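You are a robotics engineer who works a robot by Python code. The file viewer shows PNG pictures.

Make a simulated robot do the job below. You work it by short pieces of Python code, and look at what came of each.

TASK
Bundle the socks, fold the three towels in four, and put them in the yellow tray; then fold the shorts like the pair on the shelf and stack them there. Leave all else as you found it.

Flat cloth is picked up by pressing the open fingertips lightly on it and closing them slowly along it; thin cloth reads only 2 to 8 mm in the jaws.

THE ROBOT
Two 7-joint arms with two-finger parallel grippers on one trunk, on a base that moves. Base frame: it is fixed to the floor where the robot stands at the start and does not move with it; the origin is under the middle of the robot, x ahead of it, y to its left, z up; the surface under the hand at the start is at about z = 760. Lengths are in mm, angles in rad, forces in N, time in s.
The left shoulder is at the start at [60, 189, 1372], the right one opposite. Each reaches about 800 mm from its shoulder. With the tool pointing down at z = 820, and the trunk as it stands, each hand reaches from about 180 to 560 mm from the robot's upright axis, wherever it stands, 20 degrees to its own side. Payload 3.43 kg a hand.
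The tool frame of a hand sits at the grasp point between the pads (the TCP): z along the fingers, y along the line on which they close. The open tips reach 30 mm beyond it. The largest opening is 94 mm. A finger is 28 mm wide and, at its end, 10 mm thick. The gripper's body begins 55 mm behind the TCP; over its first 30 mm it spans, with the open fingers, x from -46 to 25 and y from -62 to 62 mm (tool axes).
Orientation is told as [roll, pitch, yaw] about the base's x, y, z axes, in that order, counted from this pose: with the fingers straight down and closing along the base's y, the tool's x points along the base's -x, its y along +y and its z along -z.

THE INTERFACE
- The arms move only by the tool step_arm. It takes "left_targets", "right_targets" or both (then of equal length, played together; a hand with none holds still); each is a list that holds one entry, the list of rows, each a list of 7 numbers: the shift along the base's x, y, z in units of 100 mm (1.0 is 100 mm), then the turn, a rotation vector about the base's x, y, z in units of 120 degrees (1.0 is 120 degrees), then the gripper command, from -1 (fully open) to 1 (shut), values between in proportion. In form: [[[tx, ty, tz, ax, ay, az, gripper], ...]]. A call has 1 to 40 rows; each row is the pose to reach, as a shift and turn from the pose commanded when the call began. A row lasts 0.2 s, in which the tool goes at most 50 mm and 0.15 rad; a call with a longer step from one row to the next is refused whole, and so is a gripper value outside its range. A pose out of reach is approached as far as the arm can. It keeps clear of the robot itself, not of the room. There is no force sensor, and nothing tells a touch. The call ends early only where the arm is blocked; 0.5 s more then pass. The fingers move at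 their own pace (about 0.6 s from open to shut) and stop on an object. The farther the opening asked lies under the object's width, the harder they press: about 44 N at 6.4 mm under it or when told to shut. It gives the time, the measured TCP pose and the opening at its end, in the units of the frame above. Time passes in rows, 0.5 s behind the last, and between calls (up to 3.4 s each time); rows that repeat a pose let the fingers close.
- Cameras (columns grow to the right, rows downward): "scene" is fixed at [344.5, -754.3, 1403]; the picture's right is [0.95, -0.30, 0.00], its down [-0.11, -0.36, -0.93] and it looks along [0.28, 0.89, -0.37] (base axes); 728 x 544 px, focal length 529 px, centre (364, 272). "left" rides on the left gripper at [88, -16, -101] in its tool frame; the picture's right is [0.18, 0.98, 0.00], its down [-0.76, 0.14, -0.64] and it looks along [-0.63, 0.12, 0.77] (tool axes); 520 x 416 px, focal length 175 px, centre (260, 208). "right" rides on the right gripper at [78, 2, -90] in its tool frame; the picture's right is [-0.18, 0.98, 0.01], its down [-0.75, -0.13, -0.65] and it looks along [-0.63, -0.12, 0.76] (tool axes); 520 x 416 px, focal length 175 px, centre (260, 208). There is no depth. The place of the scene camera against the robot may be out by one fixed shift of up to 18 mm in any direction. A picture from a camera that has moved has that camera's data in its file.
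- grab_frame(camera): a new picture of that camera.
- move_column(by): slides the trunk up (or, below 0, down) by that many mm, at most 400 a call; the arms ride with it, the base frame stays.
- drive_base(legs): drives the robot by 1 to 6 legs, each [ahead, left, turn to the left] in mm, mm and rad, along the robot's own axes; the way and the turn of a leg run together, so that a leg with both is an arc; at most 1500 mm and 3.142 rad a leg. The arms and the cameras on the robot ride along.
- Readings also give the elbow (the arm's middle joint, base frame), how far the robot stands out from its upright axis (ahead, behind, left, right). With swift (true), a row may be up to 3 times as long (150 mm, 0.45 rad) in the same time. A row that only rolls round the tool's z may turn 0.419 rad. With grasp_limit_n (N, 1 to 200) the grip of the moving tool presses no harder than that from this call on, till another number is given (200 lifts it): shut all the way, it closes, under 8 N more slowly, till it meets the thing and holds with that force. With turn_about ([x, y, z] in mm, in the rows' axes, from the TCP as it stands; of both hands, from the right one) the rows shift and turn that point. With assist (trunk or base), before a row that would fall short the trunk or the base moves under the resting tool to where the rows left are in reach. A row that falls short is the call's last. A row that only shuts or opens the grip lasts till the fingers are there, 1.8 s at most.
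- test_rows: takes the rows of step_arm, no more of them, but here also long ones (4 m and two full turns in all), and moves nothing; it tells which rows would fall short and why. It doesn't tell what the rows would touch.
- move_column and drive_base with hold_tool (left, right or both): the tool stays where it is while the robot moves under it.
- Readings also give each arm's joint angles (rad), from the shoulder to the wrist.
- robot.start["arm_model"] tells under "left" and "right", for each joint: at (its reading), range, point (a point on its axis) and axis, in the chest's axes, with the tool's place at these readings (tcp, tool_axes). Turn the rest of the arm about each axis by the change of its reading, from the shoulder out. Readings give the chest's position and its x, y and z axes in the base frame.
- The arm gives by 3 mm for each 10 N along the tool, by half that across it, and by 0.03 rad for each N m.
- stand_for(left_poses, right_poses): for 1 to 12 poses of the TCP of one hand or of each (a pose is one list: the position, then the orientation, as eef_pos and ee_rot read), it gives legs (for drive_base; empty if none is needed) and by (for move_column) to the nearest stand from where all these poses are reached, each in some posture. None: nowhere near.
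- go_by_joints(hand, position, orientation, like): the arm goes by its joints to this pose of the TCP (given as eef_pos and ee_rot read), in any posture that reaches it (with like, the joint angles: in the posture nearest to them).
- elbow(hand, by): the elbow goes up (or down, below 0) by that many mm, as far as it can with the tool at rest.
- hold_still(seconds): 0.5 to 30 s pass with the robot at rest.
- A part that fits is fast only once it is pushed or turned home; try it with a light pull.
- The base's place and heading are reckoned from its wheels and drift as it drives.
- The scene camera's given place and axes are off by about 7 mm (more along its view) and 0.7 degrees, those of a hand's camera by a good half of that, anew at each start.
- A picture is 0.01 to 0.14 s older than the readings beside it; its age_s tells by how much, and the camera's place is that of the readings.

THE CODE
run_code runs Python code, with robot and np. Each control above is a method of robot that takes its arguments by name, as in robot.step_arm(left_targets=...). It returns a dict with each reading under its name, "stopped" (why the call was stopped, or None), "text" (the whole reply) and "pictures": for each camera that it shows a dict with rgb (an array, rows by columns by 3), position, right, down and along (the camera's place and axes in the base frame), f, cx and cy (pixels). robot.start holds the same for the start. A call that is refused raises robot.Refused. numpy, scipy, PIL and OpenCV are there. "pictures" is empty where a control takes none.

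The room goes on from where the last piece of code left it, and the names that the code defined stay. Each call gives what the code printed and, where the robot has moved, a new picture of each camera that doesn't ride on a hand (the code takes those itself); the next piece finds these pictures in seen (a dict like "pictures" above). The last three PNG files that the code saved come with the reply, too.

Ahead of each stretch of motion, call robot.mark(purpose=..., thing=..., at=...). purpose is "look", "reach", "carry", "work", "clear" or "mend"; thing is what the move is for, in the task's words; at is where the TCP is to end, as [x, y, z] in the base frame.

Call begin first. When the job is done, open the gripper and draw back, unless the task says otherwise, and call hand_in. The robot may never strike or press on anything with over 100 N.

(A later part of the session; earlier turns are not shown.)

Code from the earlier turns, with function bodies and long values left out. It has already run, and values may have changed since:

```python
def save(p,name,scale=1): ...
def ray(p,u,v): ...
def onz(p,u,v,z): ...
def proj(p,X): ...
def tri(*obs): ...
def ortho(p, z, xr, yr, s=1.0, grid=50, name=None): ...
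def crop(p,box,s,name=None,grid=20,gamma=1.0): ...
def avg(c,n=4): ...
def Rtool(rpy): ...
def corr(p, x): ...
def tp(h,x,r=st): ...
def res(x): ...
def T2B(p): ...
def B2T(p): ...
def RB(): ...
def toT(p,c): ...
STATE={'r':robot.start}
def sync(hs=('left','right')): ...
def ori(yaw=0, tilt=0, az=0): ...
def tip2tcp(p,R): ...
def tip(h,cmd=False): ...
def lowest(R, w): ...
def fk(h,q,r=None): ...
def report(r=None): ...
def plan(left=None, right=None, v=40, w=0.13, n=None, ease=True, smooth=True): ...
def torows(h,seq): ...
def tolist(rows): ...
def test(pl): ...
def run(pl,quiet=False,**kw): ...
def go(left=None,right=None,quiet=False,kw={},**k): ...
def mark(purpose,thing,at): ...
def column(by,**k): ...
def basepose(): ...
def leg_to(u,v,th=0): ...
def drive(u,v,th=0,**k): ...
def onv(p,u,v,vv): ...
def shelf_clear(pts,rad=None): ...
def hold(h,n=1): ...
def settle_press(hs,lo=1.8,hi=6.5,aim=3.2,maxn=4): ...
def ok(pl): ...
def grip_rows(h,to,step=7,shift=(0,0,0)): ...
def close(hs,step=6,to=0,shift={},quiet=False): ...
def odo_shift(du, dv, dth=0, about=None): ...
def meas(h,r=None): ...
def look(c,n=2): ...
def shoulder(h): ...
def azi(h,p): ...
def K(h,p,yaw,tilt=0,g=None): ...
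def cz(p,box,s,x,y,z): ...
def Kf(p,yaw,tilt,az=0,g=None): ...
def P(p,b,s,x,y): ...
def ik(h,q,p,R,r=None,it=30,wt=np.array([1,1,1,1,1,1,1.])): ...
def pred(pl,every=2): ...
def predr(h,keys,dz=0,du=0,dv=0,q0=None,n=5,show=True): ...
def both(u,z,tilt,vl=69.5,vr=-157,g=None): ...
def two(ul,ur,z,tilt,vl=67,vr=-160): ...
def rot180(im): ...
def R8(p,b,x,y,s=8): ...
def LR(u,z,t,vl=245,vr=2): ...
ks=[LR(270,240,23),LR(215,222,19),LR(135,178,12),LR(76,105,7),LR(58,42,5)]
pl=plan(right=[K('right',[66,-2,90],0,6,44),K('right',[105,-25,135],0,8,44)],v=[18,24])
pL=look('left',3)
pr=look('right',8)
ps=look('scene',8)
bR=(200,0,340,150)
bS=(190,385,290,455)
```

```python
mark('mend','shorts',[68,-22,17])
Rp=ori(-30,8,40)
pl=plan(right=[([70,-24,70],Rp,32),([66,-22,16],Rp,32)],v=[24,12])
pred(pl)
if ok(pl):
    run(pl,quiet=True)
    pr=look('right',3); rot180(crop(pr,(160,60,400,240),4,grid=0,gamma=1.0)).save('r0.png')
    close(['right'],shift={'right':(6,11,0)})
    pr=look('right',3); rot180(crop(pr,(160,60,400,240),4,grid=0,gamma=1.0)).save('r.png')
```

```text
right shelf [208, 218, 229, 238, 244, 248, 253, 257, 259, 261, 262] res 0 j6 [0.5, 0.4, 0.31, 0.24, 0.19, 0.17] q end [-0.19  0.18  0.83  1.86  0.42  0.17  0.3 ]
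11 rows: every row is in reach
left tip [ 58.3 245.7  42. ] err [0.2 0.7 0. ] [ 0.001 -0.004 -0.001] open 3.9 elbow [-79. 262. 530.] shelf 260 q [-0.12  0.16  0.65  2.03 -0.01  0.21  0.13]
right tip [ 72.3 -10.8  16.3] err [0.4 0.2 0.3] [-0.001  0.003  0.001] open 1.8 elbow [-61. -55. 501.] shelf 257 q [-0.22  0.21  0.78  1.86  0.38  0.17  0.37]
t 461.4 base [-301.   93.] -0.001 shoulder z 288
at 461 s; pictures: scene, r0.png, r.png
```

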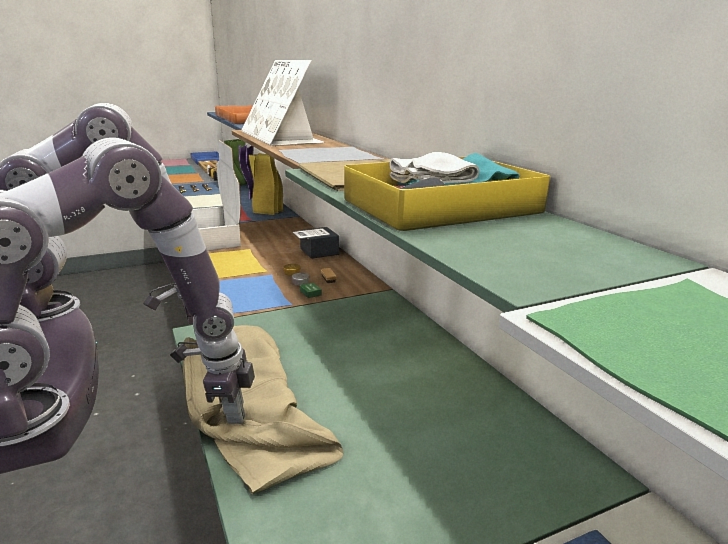

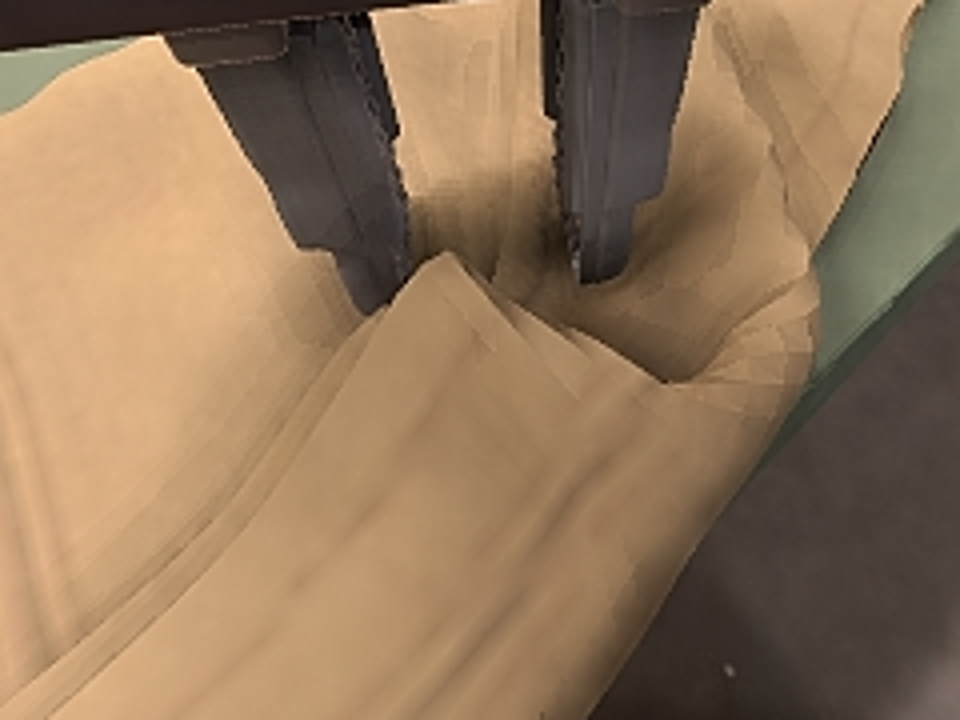

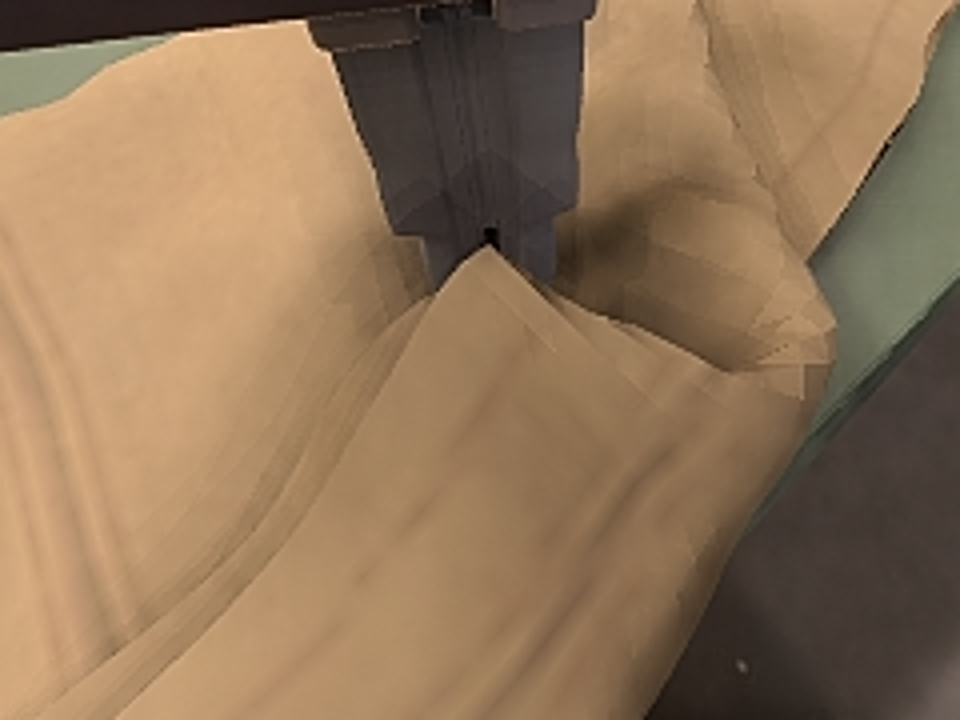

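```python
pl=plan(right=[([76,-18,40],ori(-24,8,35),None),([88,-50,75],ori(-12,7,20),None)],v=[12,16])
run(pl)
pL=look('left',3); pr=look('right',4); ps=look('scene',4)
rot180(crop(pr,(0,0,520,280),2,grid=0,gamma=1.1)).save('r.png'); crop(ps,(170,330,370,510),5,'c1.png',grid=0,gamma=1.2)
```

```text
left tip [ 58.2 245.7  42. ] err [0.1 0.7 0. ] [ 0.002 -0.004 -0.001] open 3.9 elbow [-79. 262. 530.] shelf 260 q [-0.12  0.16  0.65  2.03 -0.01  0.21  0.13]
right tip [ 88.8 -49.8  75.5] err [0.8 0.4 0.5] [-0.004  0.001 -0.002] open 1.8 elbow [-90. -77. 538.] shelf 228 q [-0.13  0.12  0.63  1.93  0.07  0.34  0.27]
t 463.4 base [-301.   93.] -0.001 shoulder z 288
at 463 s; pictures: scene, r.png, c1.png
```

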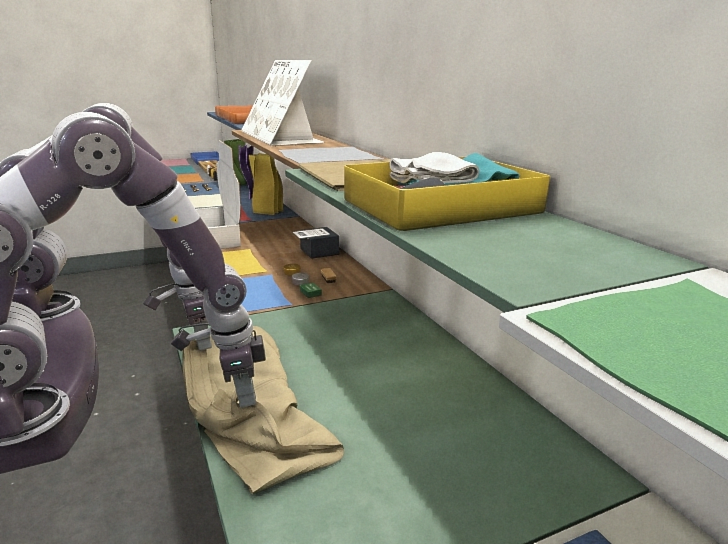

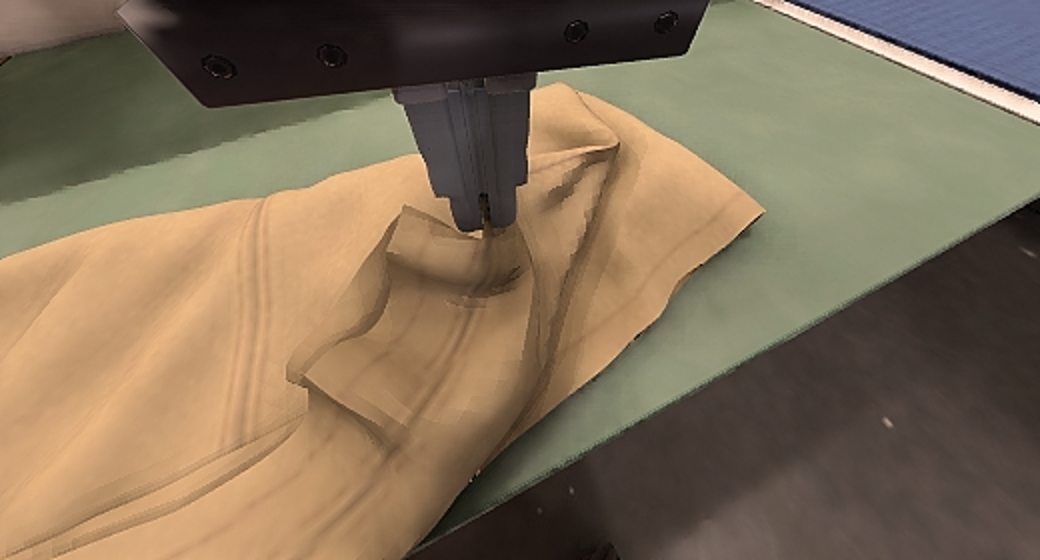

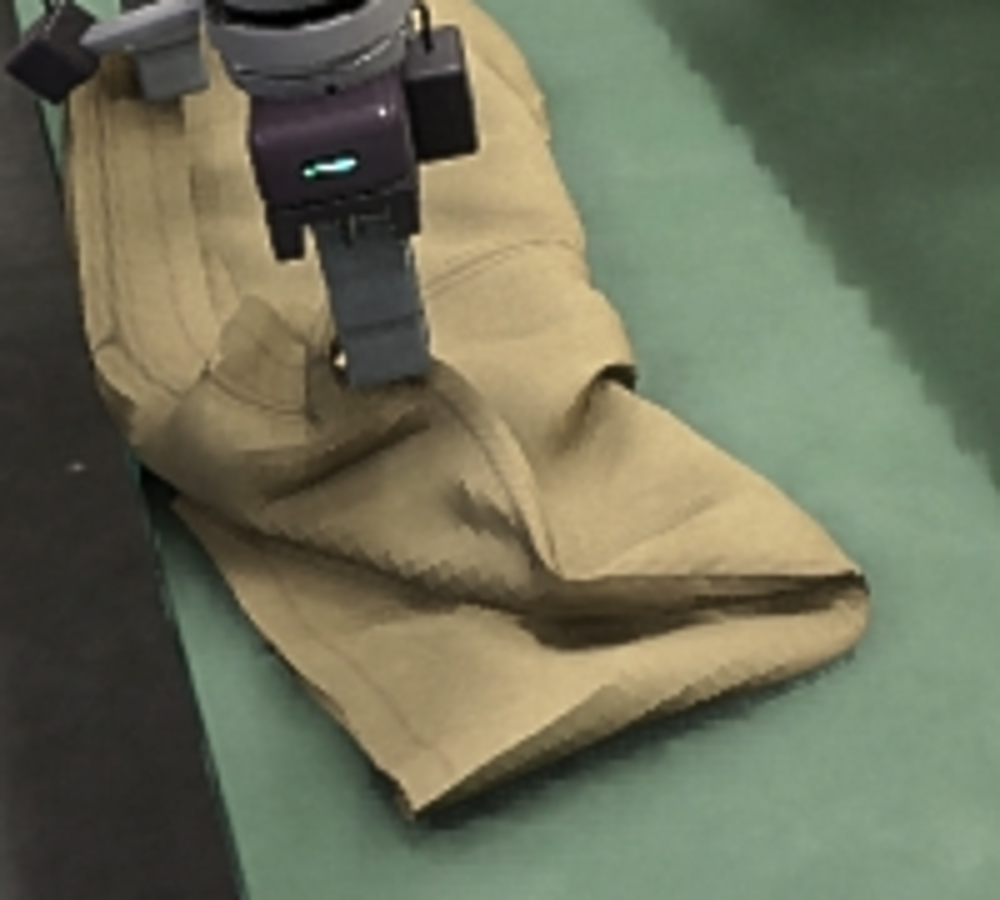

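```python
mark('work','shorts',[385,-98,15])
L=[K('left',[100,250,130],0,8),K('left',[190,254,215],0,16),K('left',[290,256,205],0,25),K('left',[375,256,125],0,30),K('left',[414,256,50],0,29)]
R=[K('right',[110,-82,125],-4,8),K('right',[185,-92,195],0,15),K('right',[275,-94,185],0,24),K('right',[352,-96,110],0,28),K('right',[386,-97,30],0,27)]
pl=plan(left=L,right=R,v=[24,28,28,26,18])
pred(pl)
if ok(pl):
    run(pl)
    pL=look('left',3); pr=look('right',4); ps=look('scene',4)
    rot180(crop(pr,(0,0,520,280),2,grid=0,gamma=0.9)).save('r.png'); ortho(ps,6,(-80,480),(-280,440),1.45,name='o1.png')
```

```text
left shelf [254, 246, 235, 221, 207, 191, 173, 155, 137, 118, 95, 73, 54, 37, 30, 29, 32, 34, 38, 45, 52, 59, 62] res 0 j6 [0.25, 0.37, 0.5, 0.62, 0.69, 0.64, 0.57, 0.53, 0.45, 0.45, 0.47, 0.47] q end [-0.04  1.04  0.21  0.92  0.    0.47  0.04]
right shelf [227, 224, 218, 209, 200, 189, 173, 156, 139, 124, 104, 86, 71, 59, 53, 52, 55, 57, 62, 68, 76, 82, 86] res 0 j6 [0.35, 0.41, 0.49, 0.58, 0.64, 0.58, 0.51, 0.47, 0.41, 0.4, 0.4, 0.39] q end [ 0.    0.96  0.33  0.98  0.    0.39 -0.  ]
23 rows: every row is in reach
left tip [414.4 256.4  49.6] err [ 0.4  0.5 -0.4] [-0.002 -0.     0.001] open 3.9 elbow [ 57. 270. 389.] shelf 62 q [-0.04  1.02  0.23  0.94  0.01  0.45  0.03]
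right tip [386.4 -97.2  30. ] err [ 0.3 -0.1 -0. ] [-0.001 -0.002 -0.001] open 1.8 elbow [ 51. -96. 393.] shelf 86 q [ 0.    0.94  0.34  1.   -0.    0.38  0.  ]
t 468.3 base [-301.   93.] -0.001 shoulder z 288
at 469 s; pictures: scene, r.png, o1.png
```

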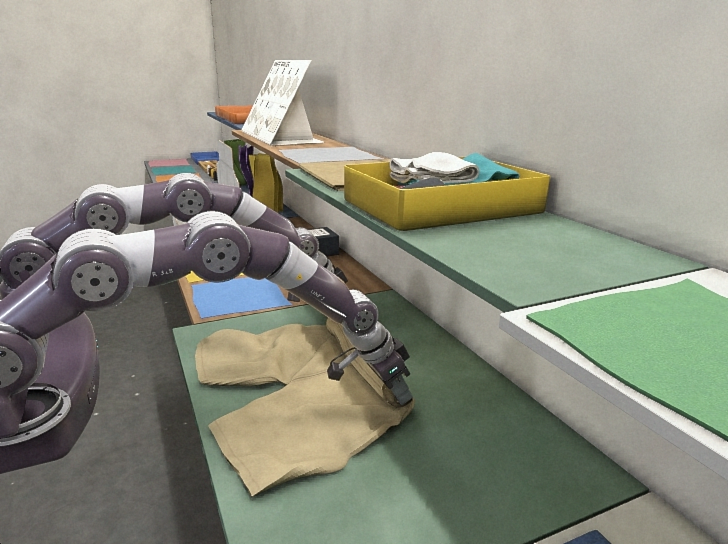

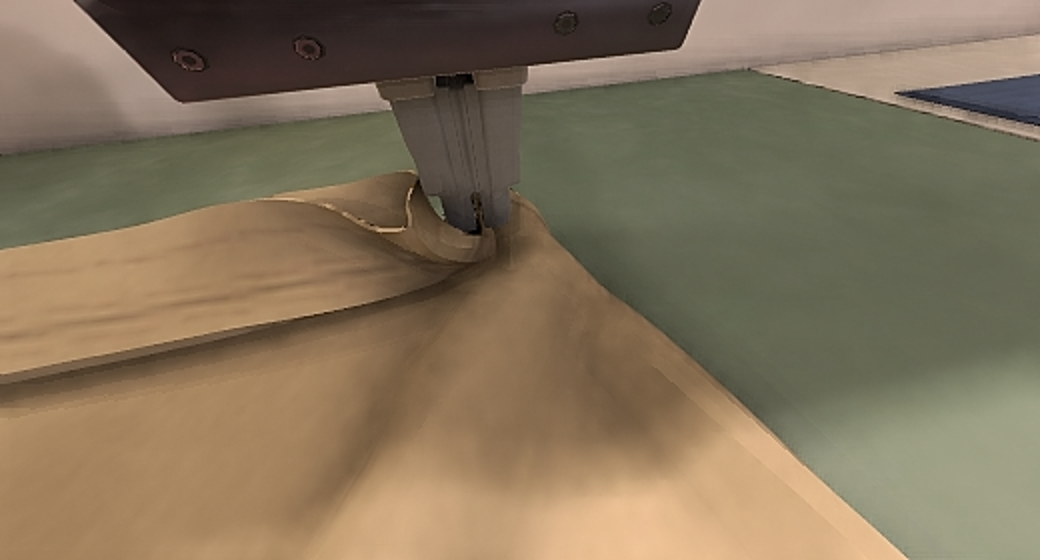

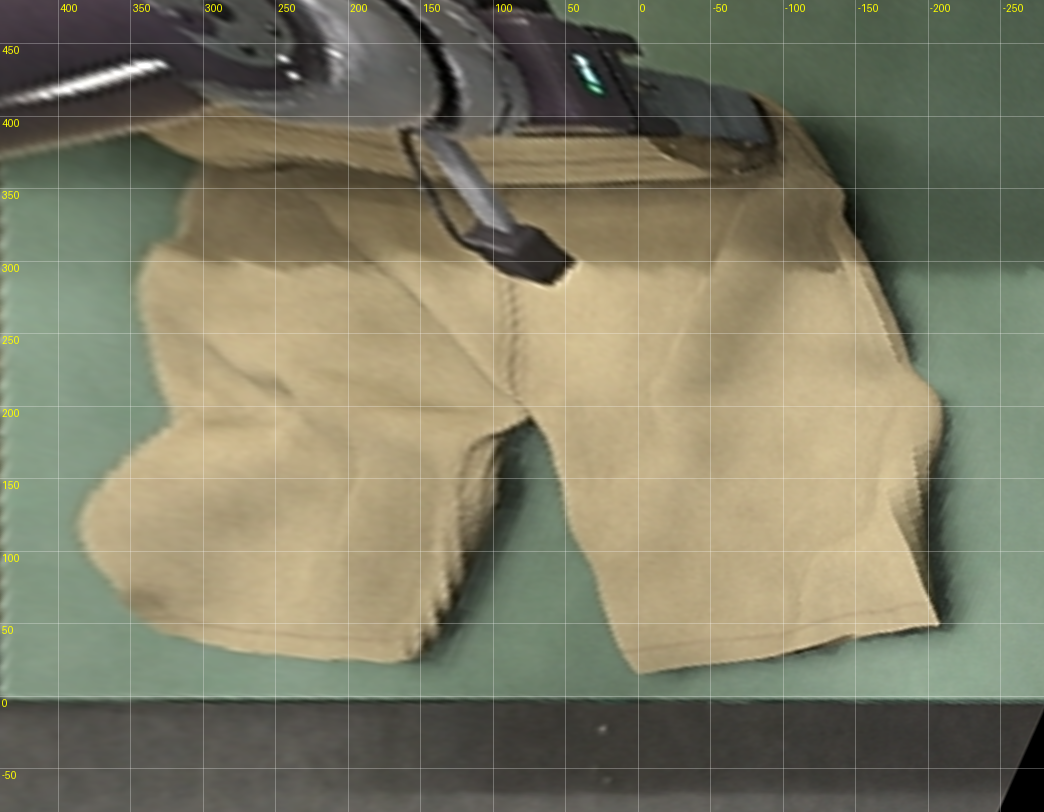

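```python
drive(-205,10,hold_tool='both')
L=[K('left',[450,256,55],0,33),K('left',[482,256,45],0,35)]
R=[K('right',[420,-97,38],0,31),K('right',[452,-97,24],0,32)]
pl=plan(left=L,right=R,v=[18,14])
pred(pl)
if ok(pl):
    run(pl)
    pL=look('left',3); pr=look('right',4); ps=look('scene',4)
    rot180(crop(pr,(0,0,520,280),2,grid=0,gamma=0.9)).save('r.png'); rot180(crop(pL,(0,0,520,280),2,grid=0,gamma=0.9)).save('l.png'); ortho(ps,6,(-40,560),(-280,440),1.45,name='o1.png')
```

```text
left tip [414.  258.9  49.9] err [0. 0. 0.] [0. 0. 0.] open 3.9 elbow [102. 237. 450.] shelf 45 q [ 0.14  0.6   0.57  1.29  0.45  0.2  -0.56]
right tip [386.3 -93.8  30.5] err [0. 0. 0.] [0. 0. 0.] open 1.8 elbow [  94. -129.  440.] shelf 69 q [-0.2   0.53  0.73  1.25 -0.52  0.19  0.68]
t 471.8 base [-205.   12.] 0.002 shoulder z 288
left shelf [41, 35, 31, 28, 26, 26, 26] res 0 j6 [0.19, 0.14, 0.15, 0.15] q end [ 0.09  0.87  0.33  1.18 -0.    0.15 -0.08]
right shelf [64, 58, 51, 46, 43, 42, 42] res 0 j6 [0.17, 0.08, 0.1, 0.11] q end [-0.13  0.86  0.35  1.25  0.    0.11  0.13]
7 rows: every row is in reach
left tip [482.6 255.3  44.4] err [ 0.6 -0.6 -0.6] [-0.001  0.002 -0.003] open 3.9 elbow [136. 226. 417.] shelf 26 q [ 0.09  0.86  0.34  1.18  0.01  0.15 -0.1 ]
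right tip [451.6 -96.9  23.4] err [-0.2  0.1 -0.5] [0.    0.005 0.001] open 1.8 elbow [ 133. -139.  416.] shelf 42 q [-0.13  0.84  0.38  1.25 -0.    0.12  0.13]
t 473.7 base [-205.   12.] 0.002 shoulder z 288
at 474 s; pictures: scene, r.png, l.png, o1.png
```

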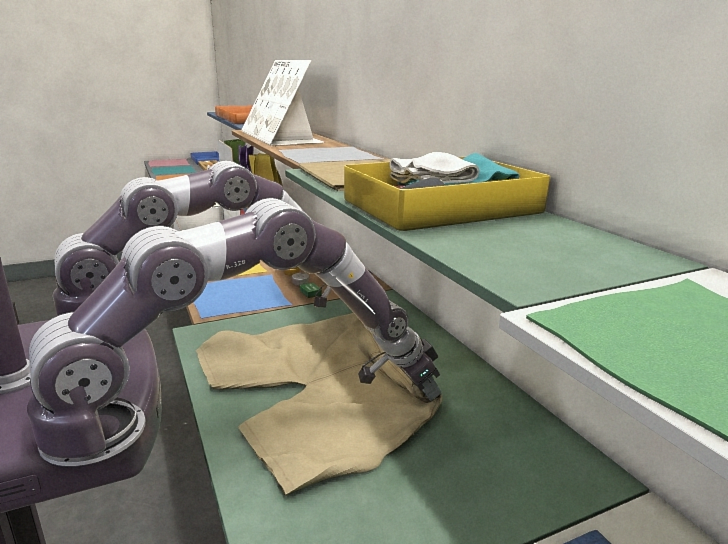

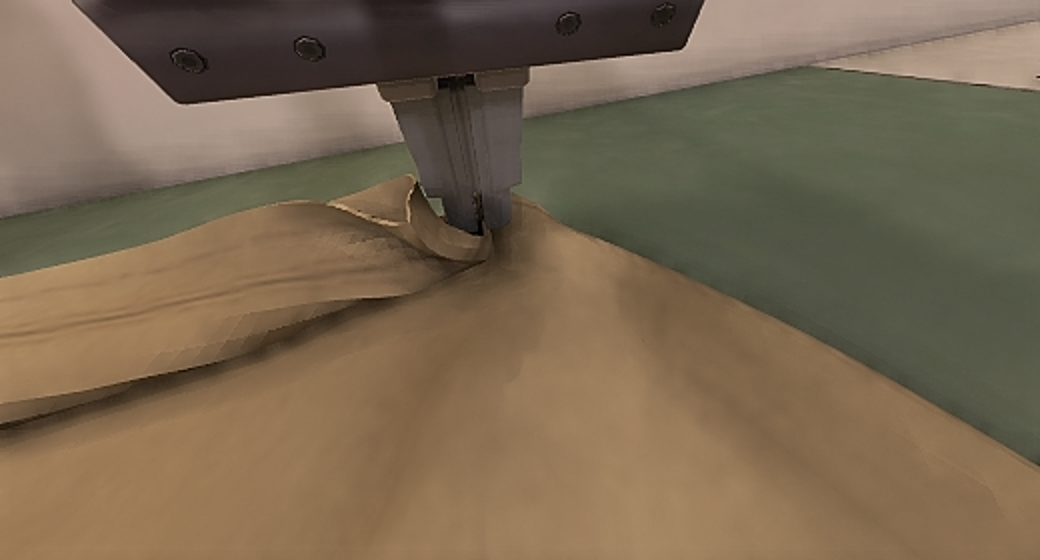

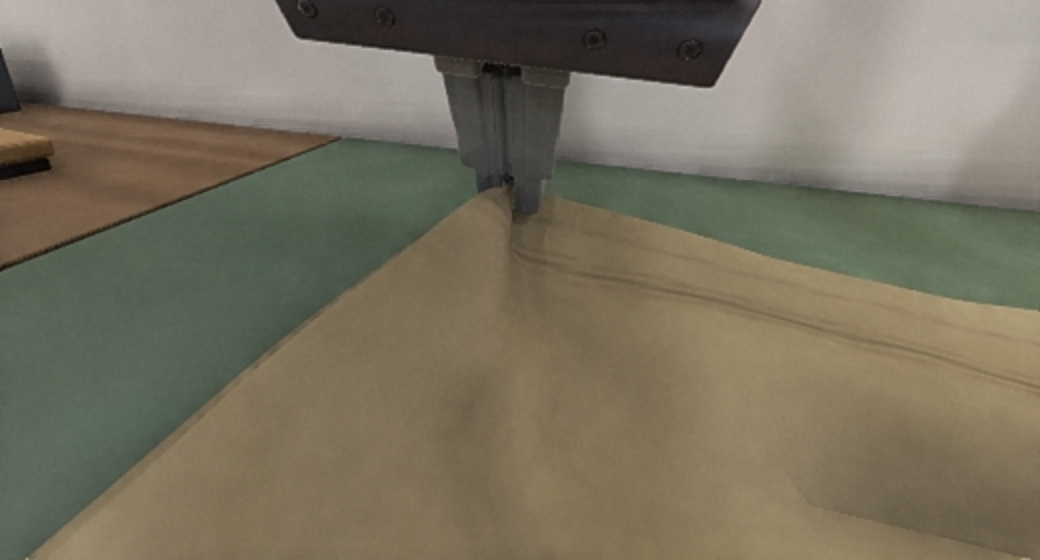

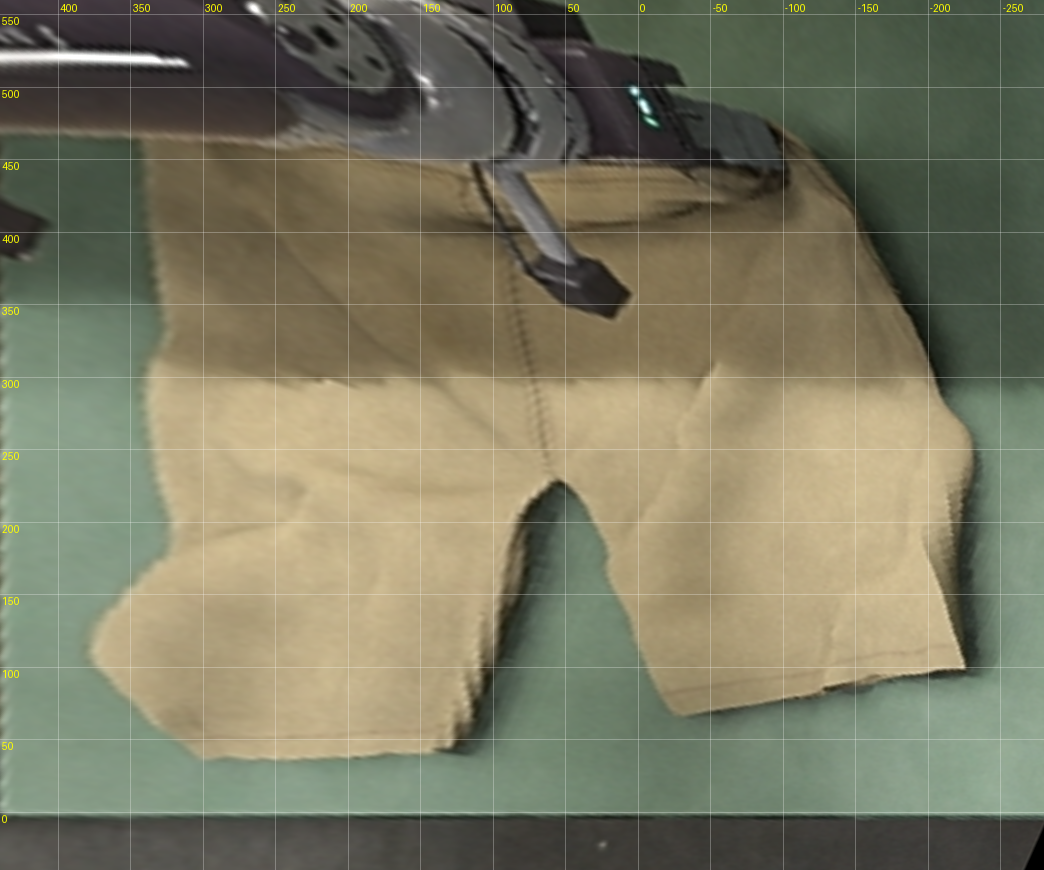

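```python
mark('clear','shorts',[430,-125,70])
close(['right'],step=12,to=38,shift={'right':(3,-12,4)},quiet=True)
pl=plan(right=[K('right',[452,-116,46],0,33,38),K('right',[425,-125,72],0,33,38)],v=[12,16])
pred(pl)
run(pl)
pr=look('right',4); ps=look('scene',4)
rot180(crop(pr,(0,0,520,280),2,grid=0,gamma=0.9)).save('r.png'); crop(ps,(340,350,470,470),7,'c1.png',grid=0,gamma=0.8)
```

```text
right shelf [38, 36, 34, 34, 37, 39] res 0 j6 [0.13, 0.11, 0.09] q end [-0.09  0.64  0.41  1.43  0.    0.08  0.09]
left tip [482.4 255.7  44.4] err [ 0.4 -0.3 -0.6] [ 0.001  0.002 -0.002] open 3.9 elbow [136. 226. 417.] shelf 26 q [ 0.09  0.86  0.34  1.18  0.    0.15 -0.09]
right tip [ 425.6 -125.2   71.4] err [ 0.7 -0.3 -0.6] [0.001 0.002 0.003] open 38.2 elbow [ 105. -154.  464.] shelf 39 q [-0.09  0.64  0.42  1.43  0.04  0.08  0.04]
t 476.5 base [-205.   12.] 0.002 shoulder z 288
at 476 s; pictures: scene, r.png, c1.png
```

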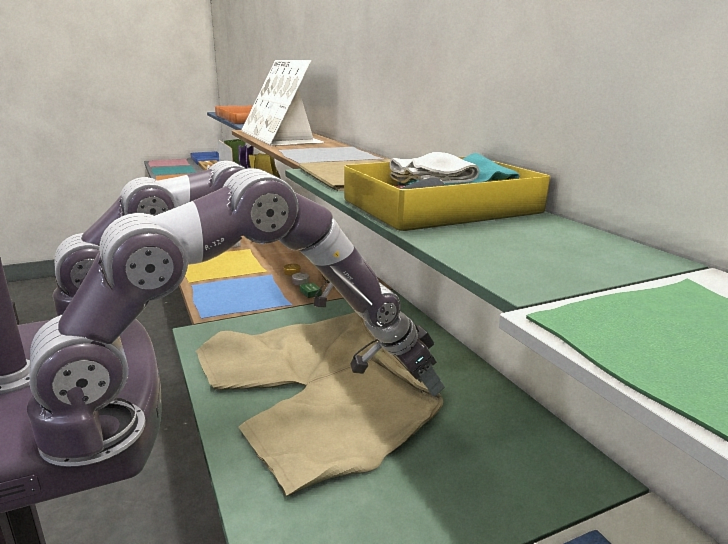

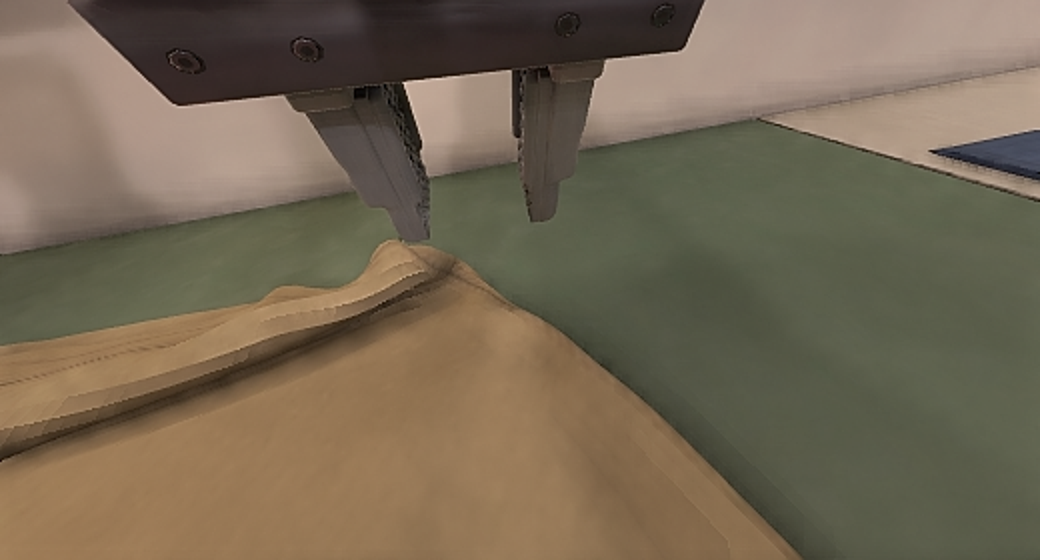

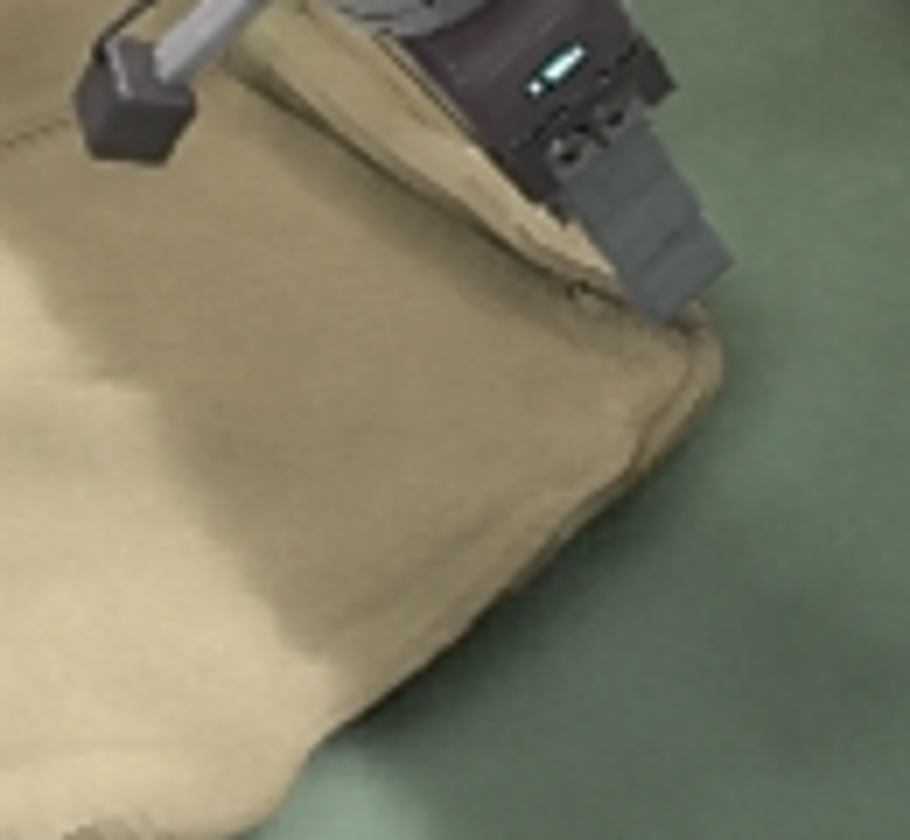

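```python
pl=plan(right=[K('right',[330,-140,150],0,26,38)],v=28)
pred(pl)
run(pl)
pr=look('right',6); ps=look('scene',6); pL=look('left',4)
rot180(crop(pr,(230,110,460,230),4.5,grid=0,gamma=0.8)).save('r.png'); crop(ps,(340,320,470,440),7,'c1.png',grid=0,gamma=0.8); rot180(crop(pL,(0,60,330,260),3,grid=0,gamma=0.8)).save('l.png')
```

```text
right shelf [40, 40, 41, 42, 44, 46] res 0 j6 [0.09, 0.15, 0.24] q end [-0.08  0.26  0.41  1.75  0.    0.26  0.08]
left tip [482.4 255.7  44.4] err [ 0.4 -0.3 -0.6] [ 0.001  0.002 -0.002] open 3.9 elbow [136. 226. 417.] shelf 26 q [ 0.09  0.86  0.34  1.18  0.    0.15 -0.09]
right tip [ 330.5 -140.1  149.2] err [ 0.5 -0.2 -0.9] [ 0.003 -0.002  0.001] open 38.2 elbow [  23. -164.  544.] shelf 48 q [-0.08  0.26  0.42  1.75  0.01  0.26  0.06]
t 478.2 base [-205.   12.] 0.002 shoulder z 288
at 478 s; pictures: scene, r.png, c1.png, l.png
```

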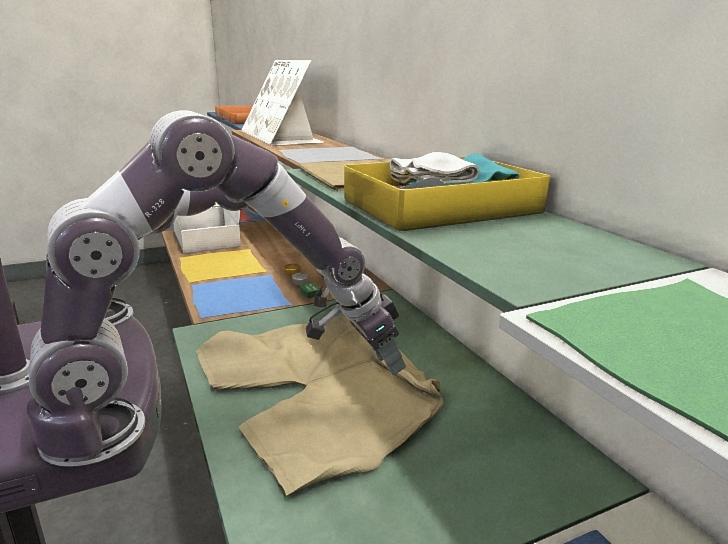

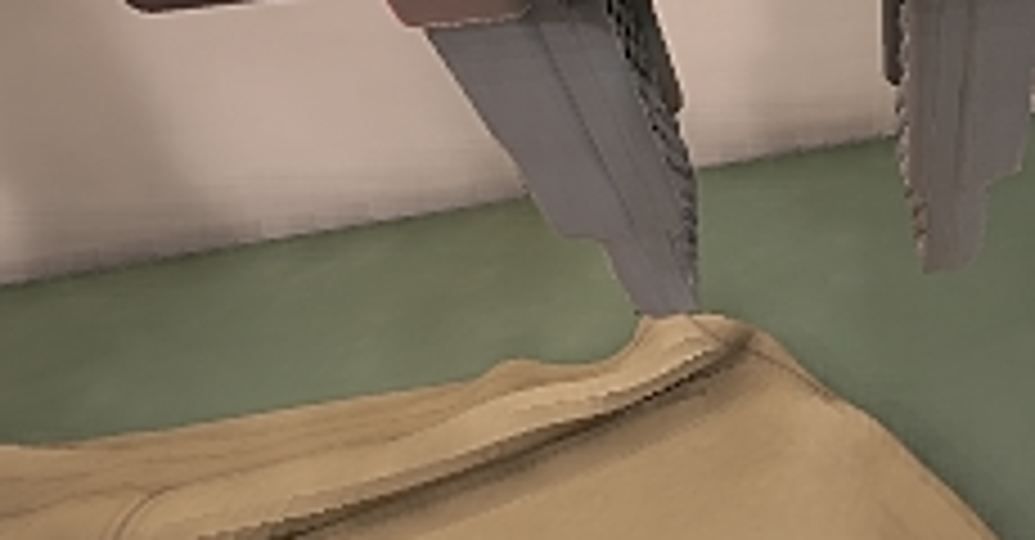

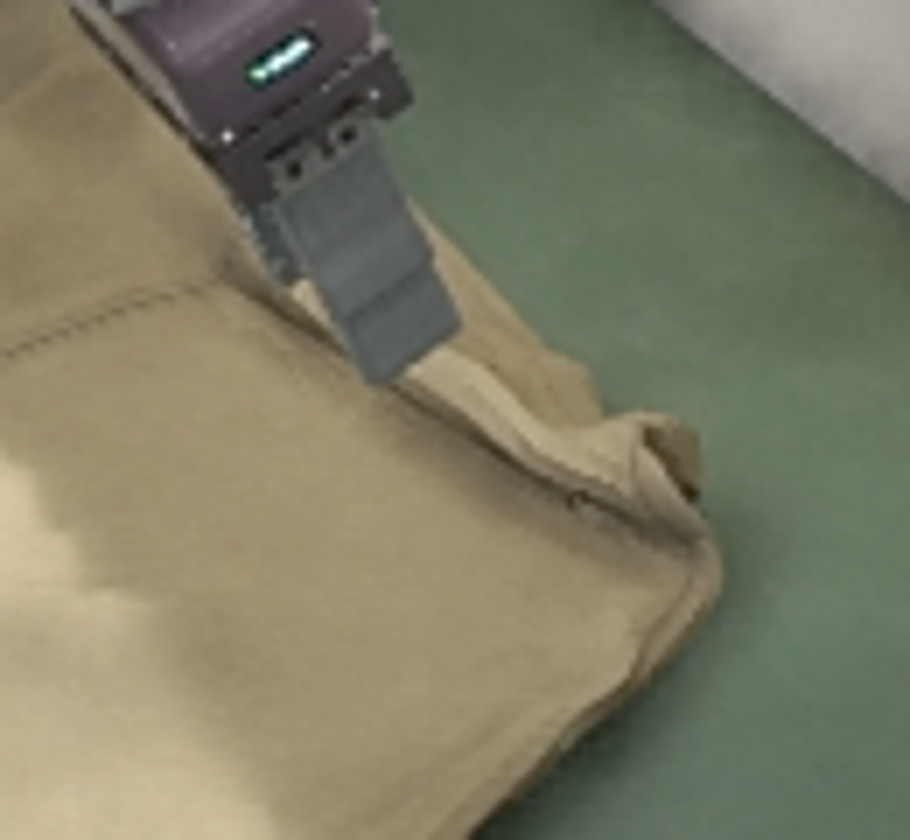

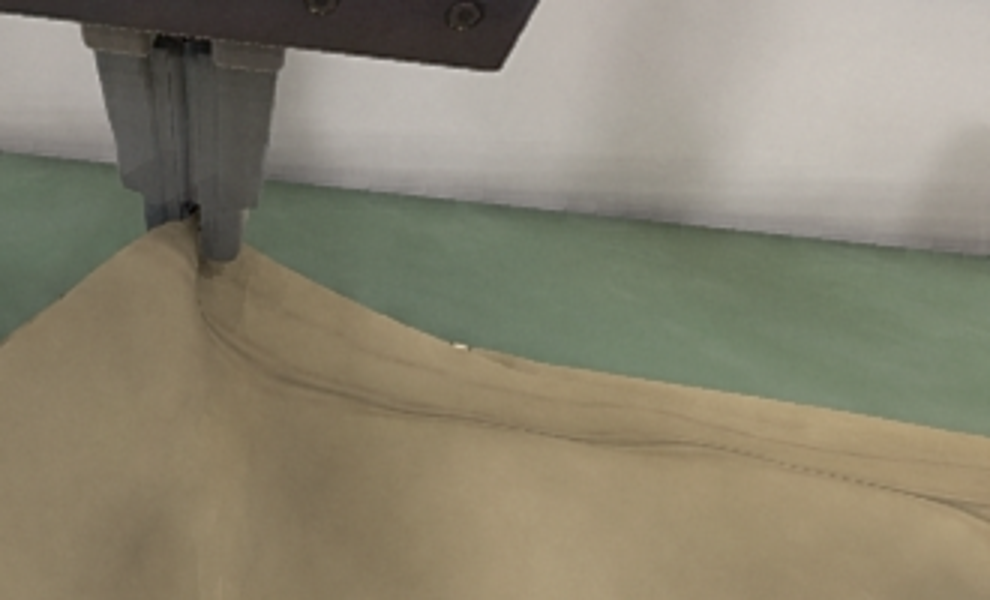

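```python
bS=(340,320,470,440); bR=(230,110,460,230)
pk=tri(P(ps,bS,7,640,415),R8(pr,bR,680,313,4.5)); print('peak',pk)
print('junction',tri(P(ps,bS,7,700,545),R8(pr,bR,748,338,4.5)))
print('bump',tri(P(ps,bS,7,560,352),R8(pr,bR,510,362,4.5)))
for z in (3,10,20,30): print(z,cz(ps,bS,7,697,497,z),cz(ps,bS,7,695,430,z),cz(ps,bS,7,602,415,z))
crop(ps,(410,360,455,410),20,'c1.png',grid=5,gamma=0.7)
ortho(pr,8,(380,560),(-160,120),3.6,grid=20,name='o1.png')
```

```text
peak (array([455.9, -80.2,  41.6]), [0.6, 0.6])
junction (array([ 467.7, -100.9,    9.9]), [2.9, 2.9])
bump (array([474.4,  -5.3,  17.6]), [0.8, 0.8])
3 [482.5 -74.3   3. ] [501.7 -42.8   3. ] [479.4 -23.7   3. ]
10 [476.4 -83.1  10. ] [495.4 -51.8  10. ] [473.4 -33.   10. ]
20 [467.8 -95.5  20. ] [486.5 -64.8  20. ] [464.8 -46.3  20. ]
30 [ 459.1 -108.    30. ] [477.6 -77.8  30. ] [456.2 -59.5  30. ]
at 478 s; pictures: c1.png, o1.png
```

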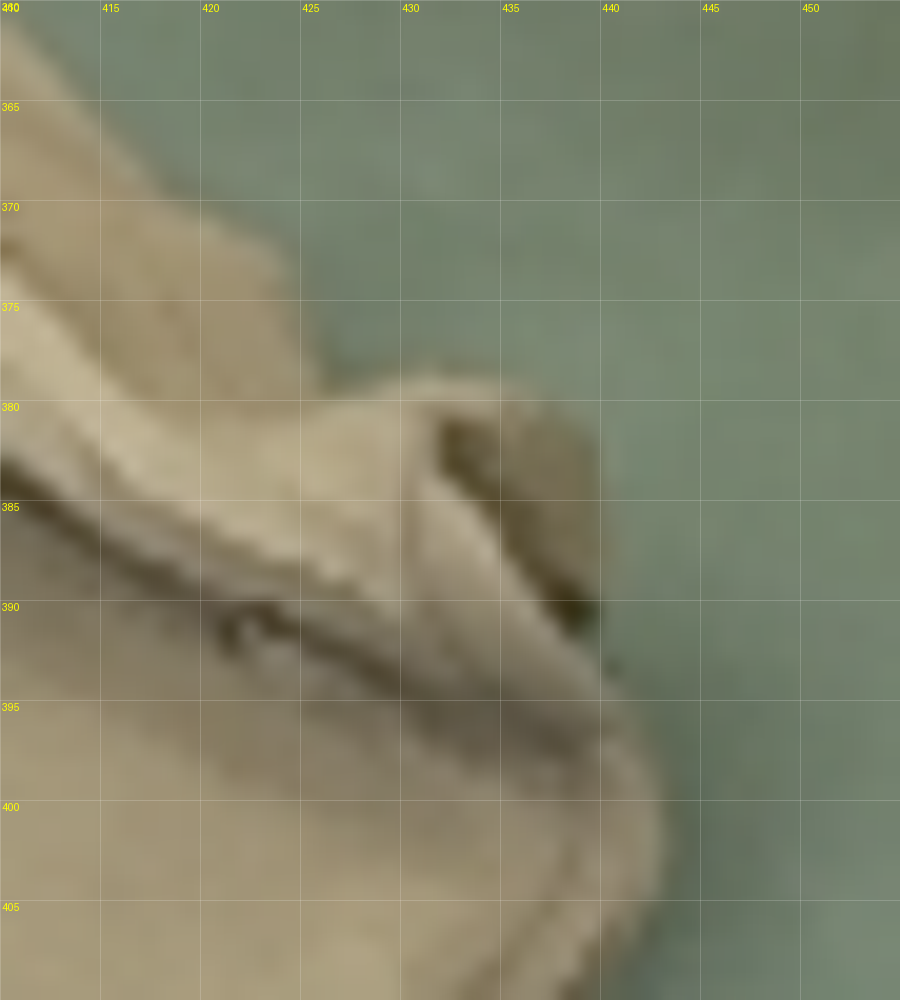

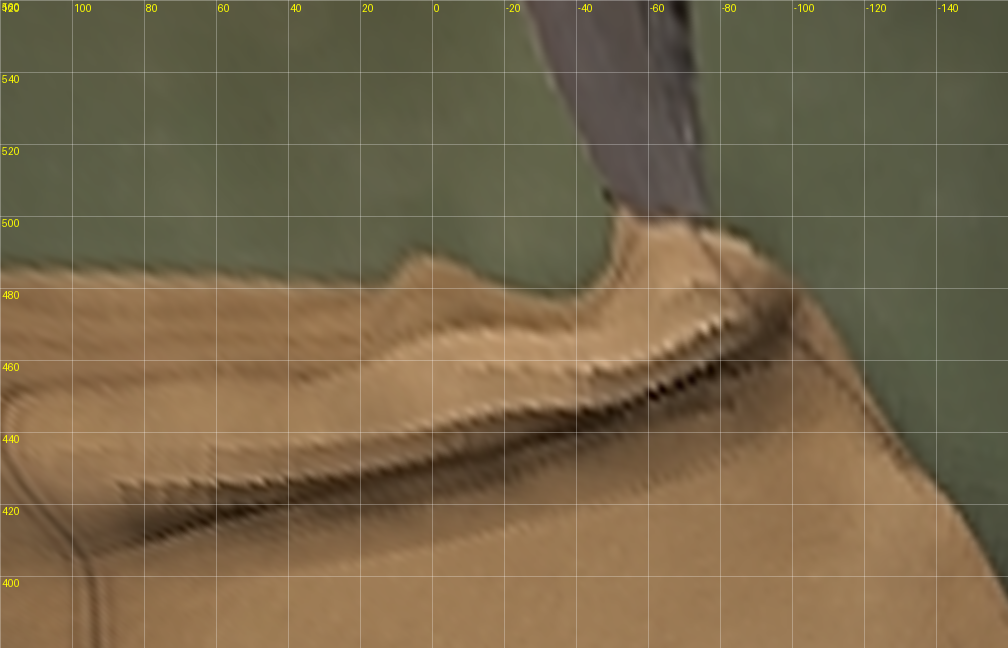

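```python
mark('mend','shorts',[492,-74,9])
pl=plan(right=[K('right',[430,-92,85],0,34,44),K('right',[482,-75,55],0,36,44),K('right',[493,-74,9.5],0,33,44)],v=[32,22,12])
pred(pl)
if ok(pl):
    run(pl,quiet=True)
    pr=look('right',3); rot180(crop(pr,(160,60,400,240),4,grid=0,gamma=0.8)).save('r0.png')
    report()
```

```text
right shelf [43, 39, 36, 34, 33, 28, 25, 27, 29, 31, 35, 38, 40] res 0 j6 [0.24, 0.17, 0.1, 0.14, 0.17, 0.2, 0.22] q end [-0.16  1.05  0.28  1.02  0.    0.22  0.16]
13 rows: every row is in reach
left tip [482.1 255.9  44.7] err [ 0.2 -0.  -0.3] [ 0.001  0.002 -0.002] open 3.9 elbow [136. 226. 418.] shelf 26 q [ 0.09  0.86  0.34  1.18  0.    0.15 -0.09]
right tip [493.6 -74.2  10.2] err [ 0.4 -0.3  0.5] [ 0.    -0.007  0.003] open 44.2 elbow [ 151. -129.  376.] shelf 39 q [-0.16  1.03  0.29  1.04  0.    0.2   0.15]
t 481.2 base [-205.   12.] 0.002 shoulder z 288
at 481 s; pictures: scene, r0.png
```

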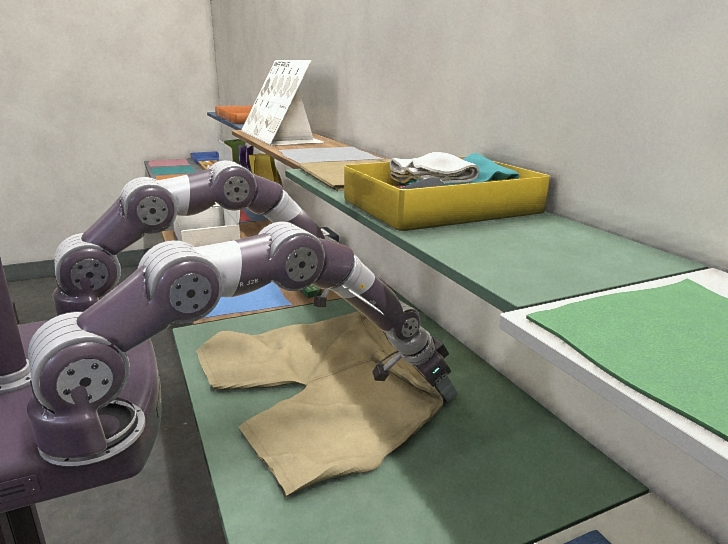

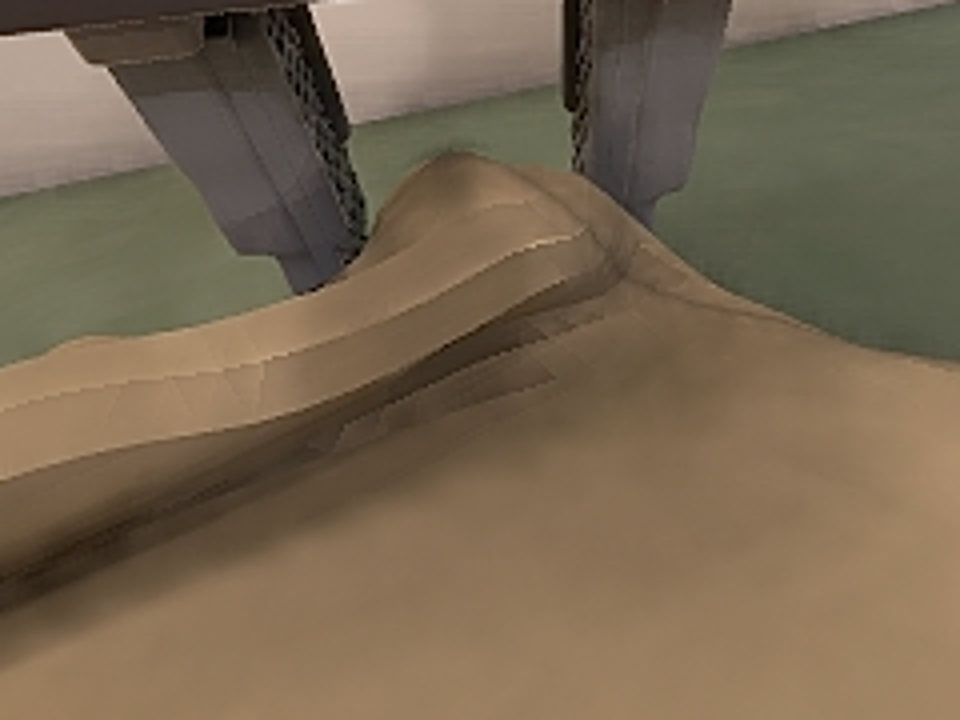

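```python
close(['right'],step=7,shift={'right':(0,0,0)},quiet=True)
print(STATE['r']['right_opening'])
pr=look('right',3); rot180(crop(pr,(160,60,400,240),4,grid=0,gamma=0.8)).save('r0.png')
if STATE['r']['right_opening']>1.2:
    pl=plan(right=[K('right',[505,-82,26],0,35),K('right',[530,-94,26],0,36)],left=[K('left',[486,255,40],0,35),K('left',[494,254,30],0,35)],v=12)
    pred(pl); run(pl)
    pr=look('right',4); ps=look('scene',4)
    rot180(crop(pr,(0,0,520,280),2,grid=0,gamma=0.9)).save('r.png'); ortho(ps,6,(-40,560),(-280,440),1.45,name='o1.png')
```

```text
6.2
left shelf [26, 26, 27, 28, 29, 29] res 0 j6 [0.15, 0.16, 0.16] q end [ 0.08  0.94  0.31  1.1  -0.    0.17 -0.08]
right shelf [37, 34, 32, 32, 32, 32] res 0 j6 [0.22, 0.22, 0.26] q end [-0.12  1.14  0.21  0.9   0.    0.27  0.12]
left tip [494.4 252.6  29.7] err [ 0.5 -1.4 -0.3] [-0.001  0.003 -0.   ] open 3.9 elbow [145. 225. 399.] shelf 29 q [ 0.08  0.94  0.32  1.11  0.    0.17 -0.09]
right tip [530.3 -93.6  24.9] err [ 0.4  0.3 -1.1] [0.003 0.003 0.   ] open 6.5 elbow [ 160. -139.  359.] shelf 32 q [-0.12  1.13  0.21  0.91  0.01  0.27  0.12]
t 490.5 base [-205.   12.] 0.002 shoulder z 288
at 490 s; pictures: scene, r0.png, r.png, o1.png
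```

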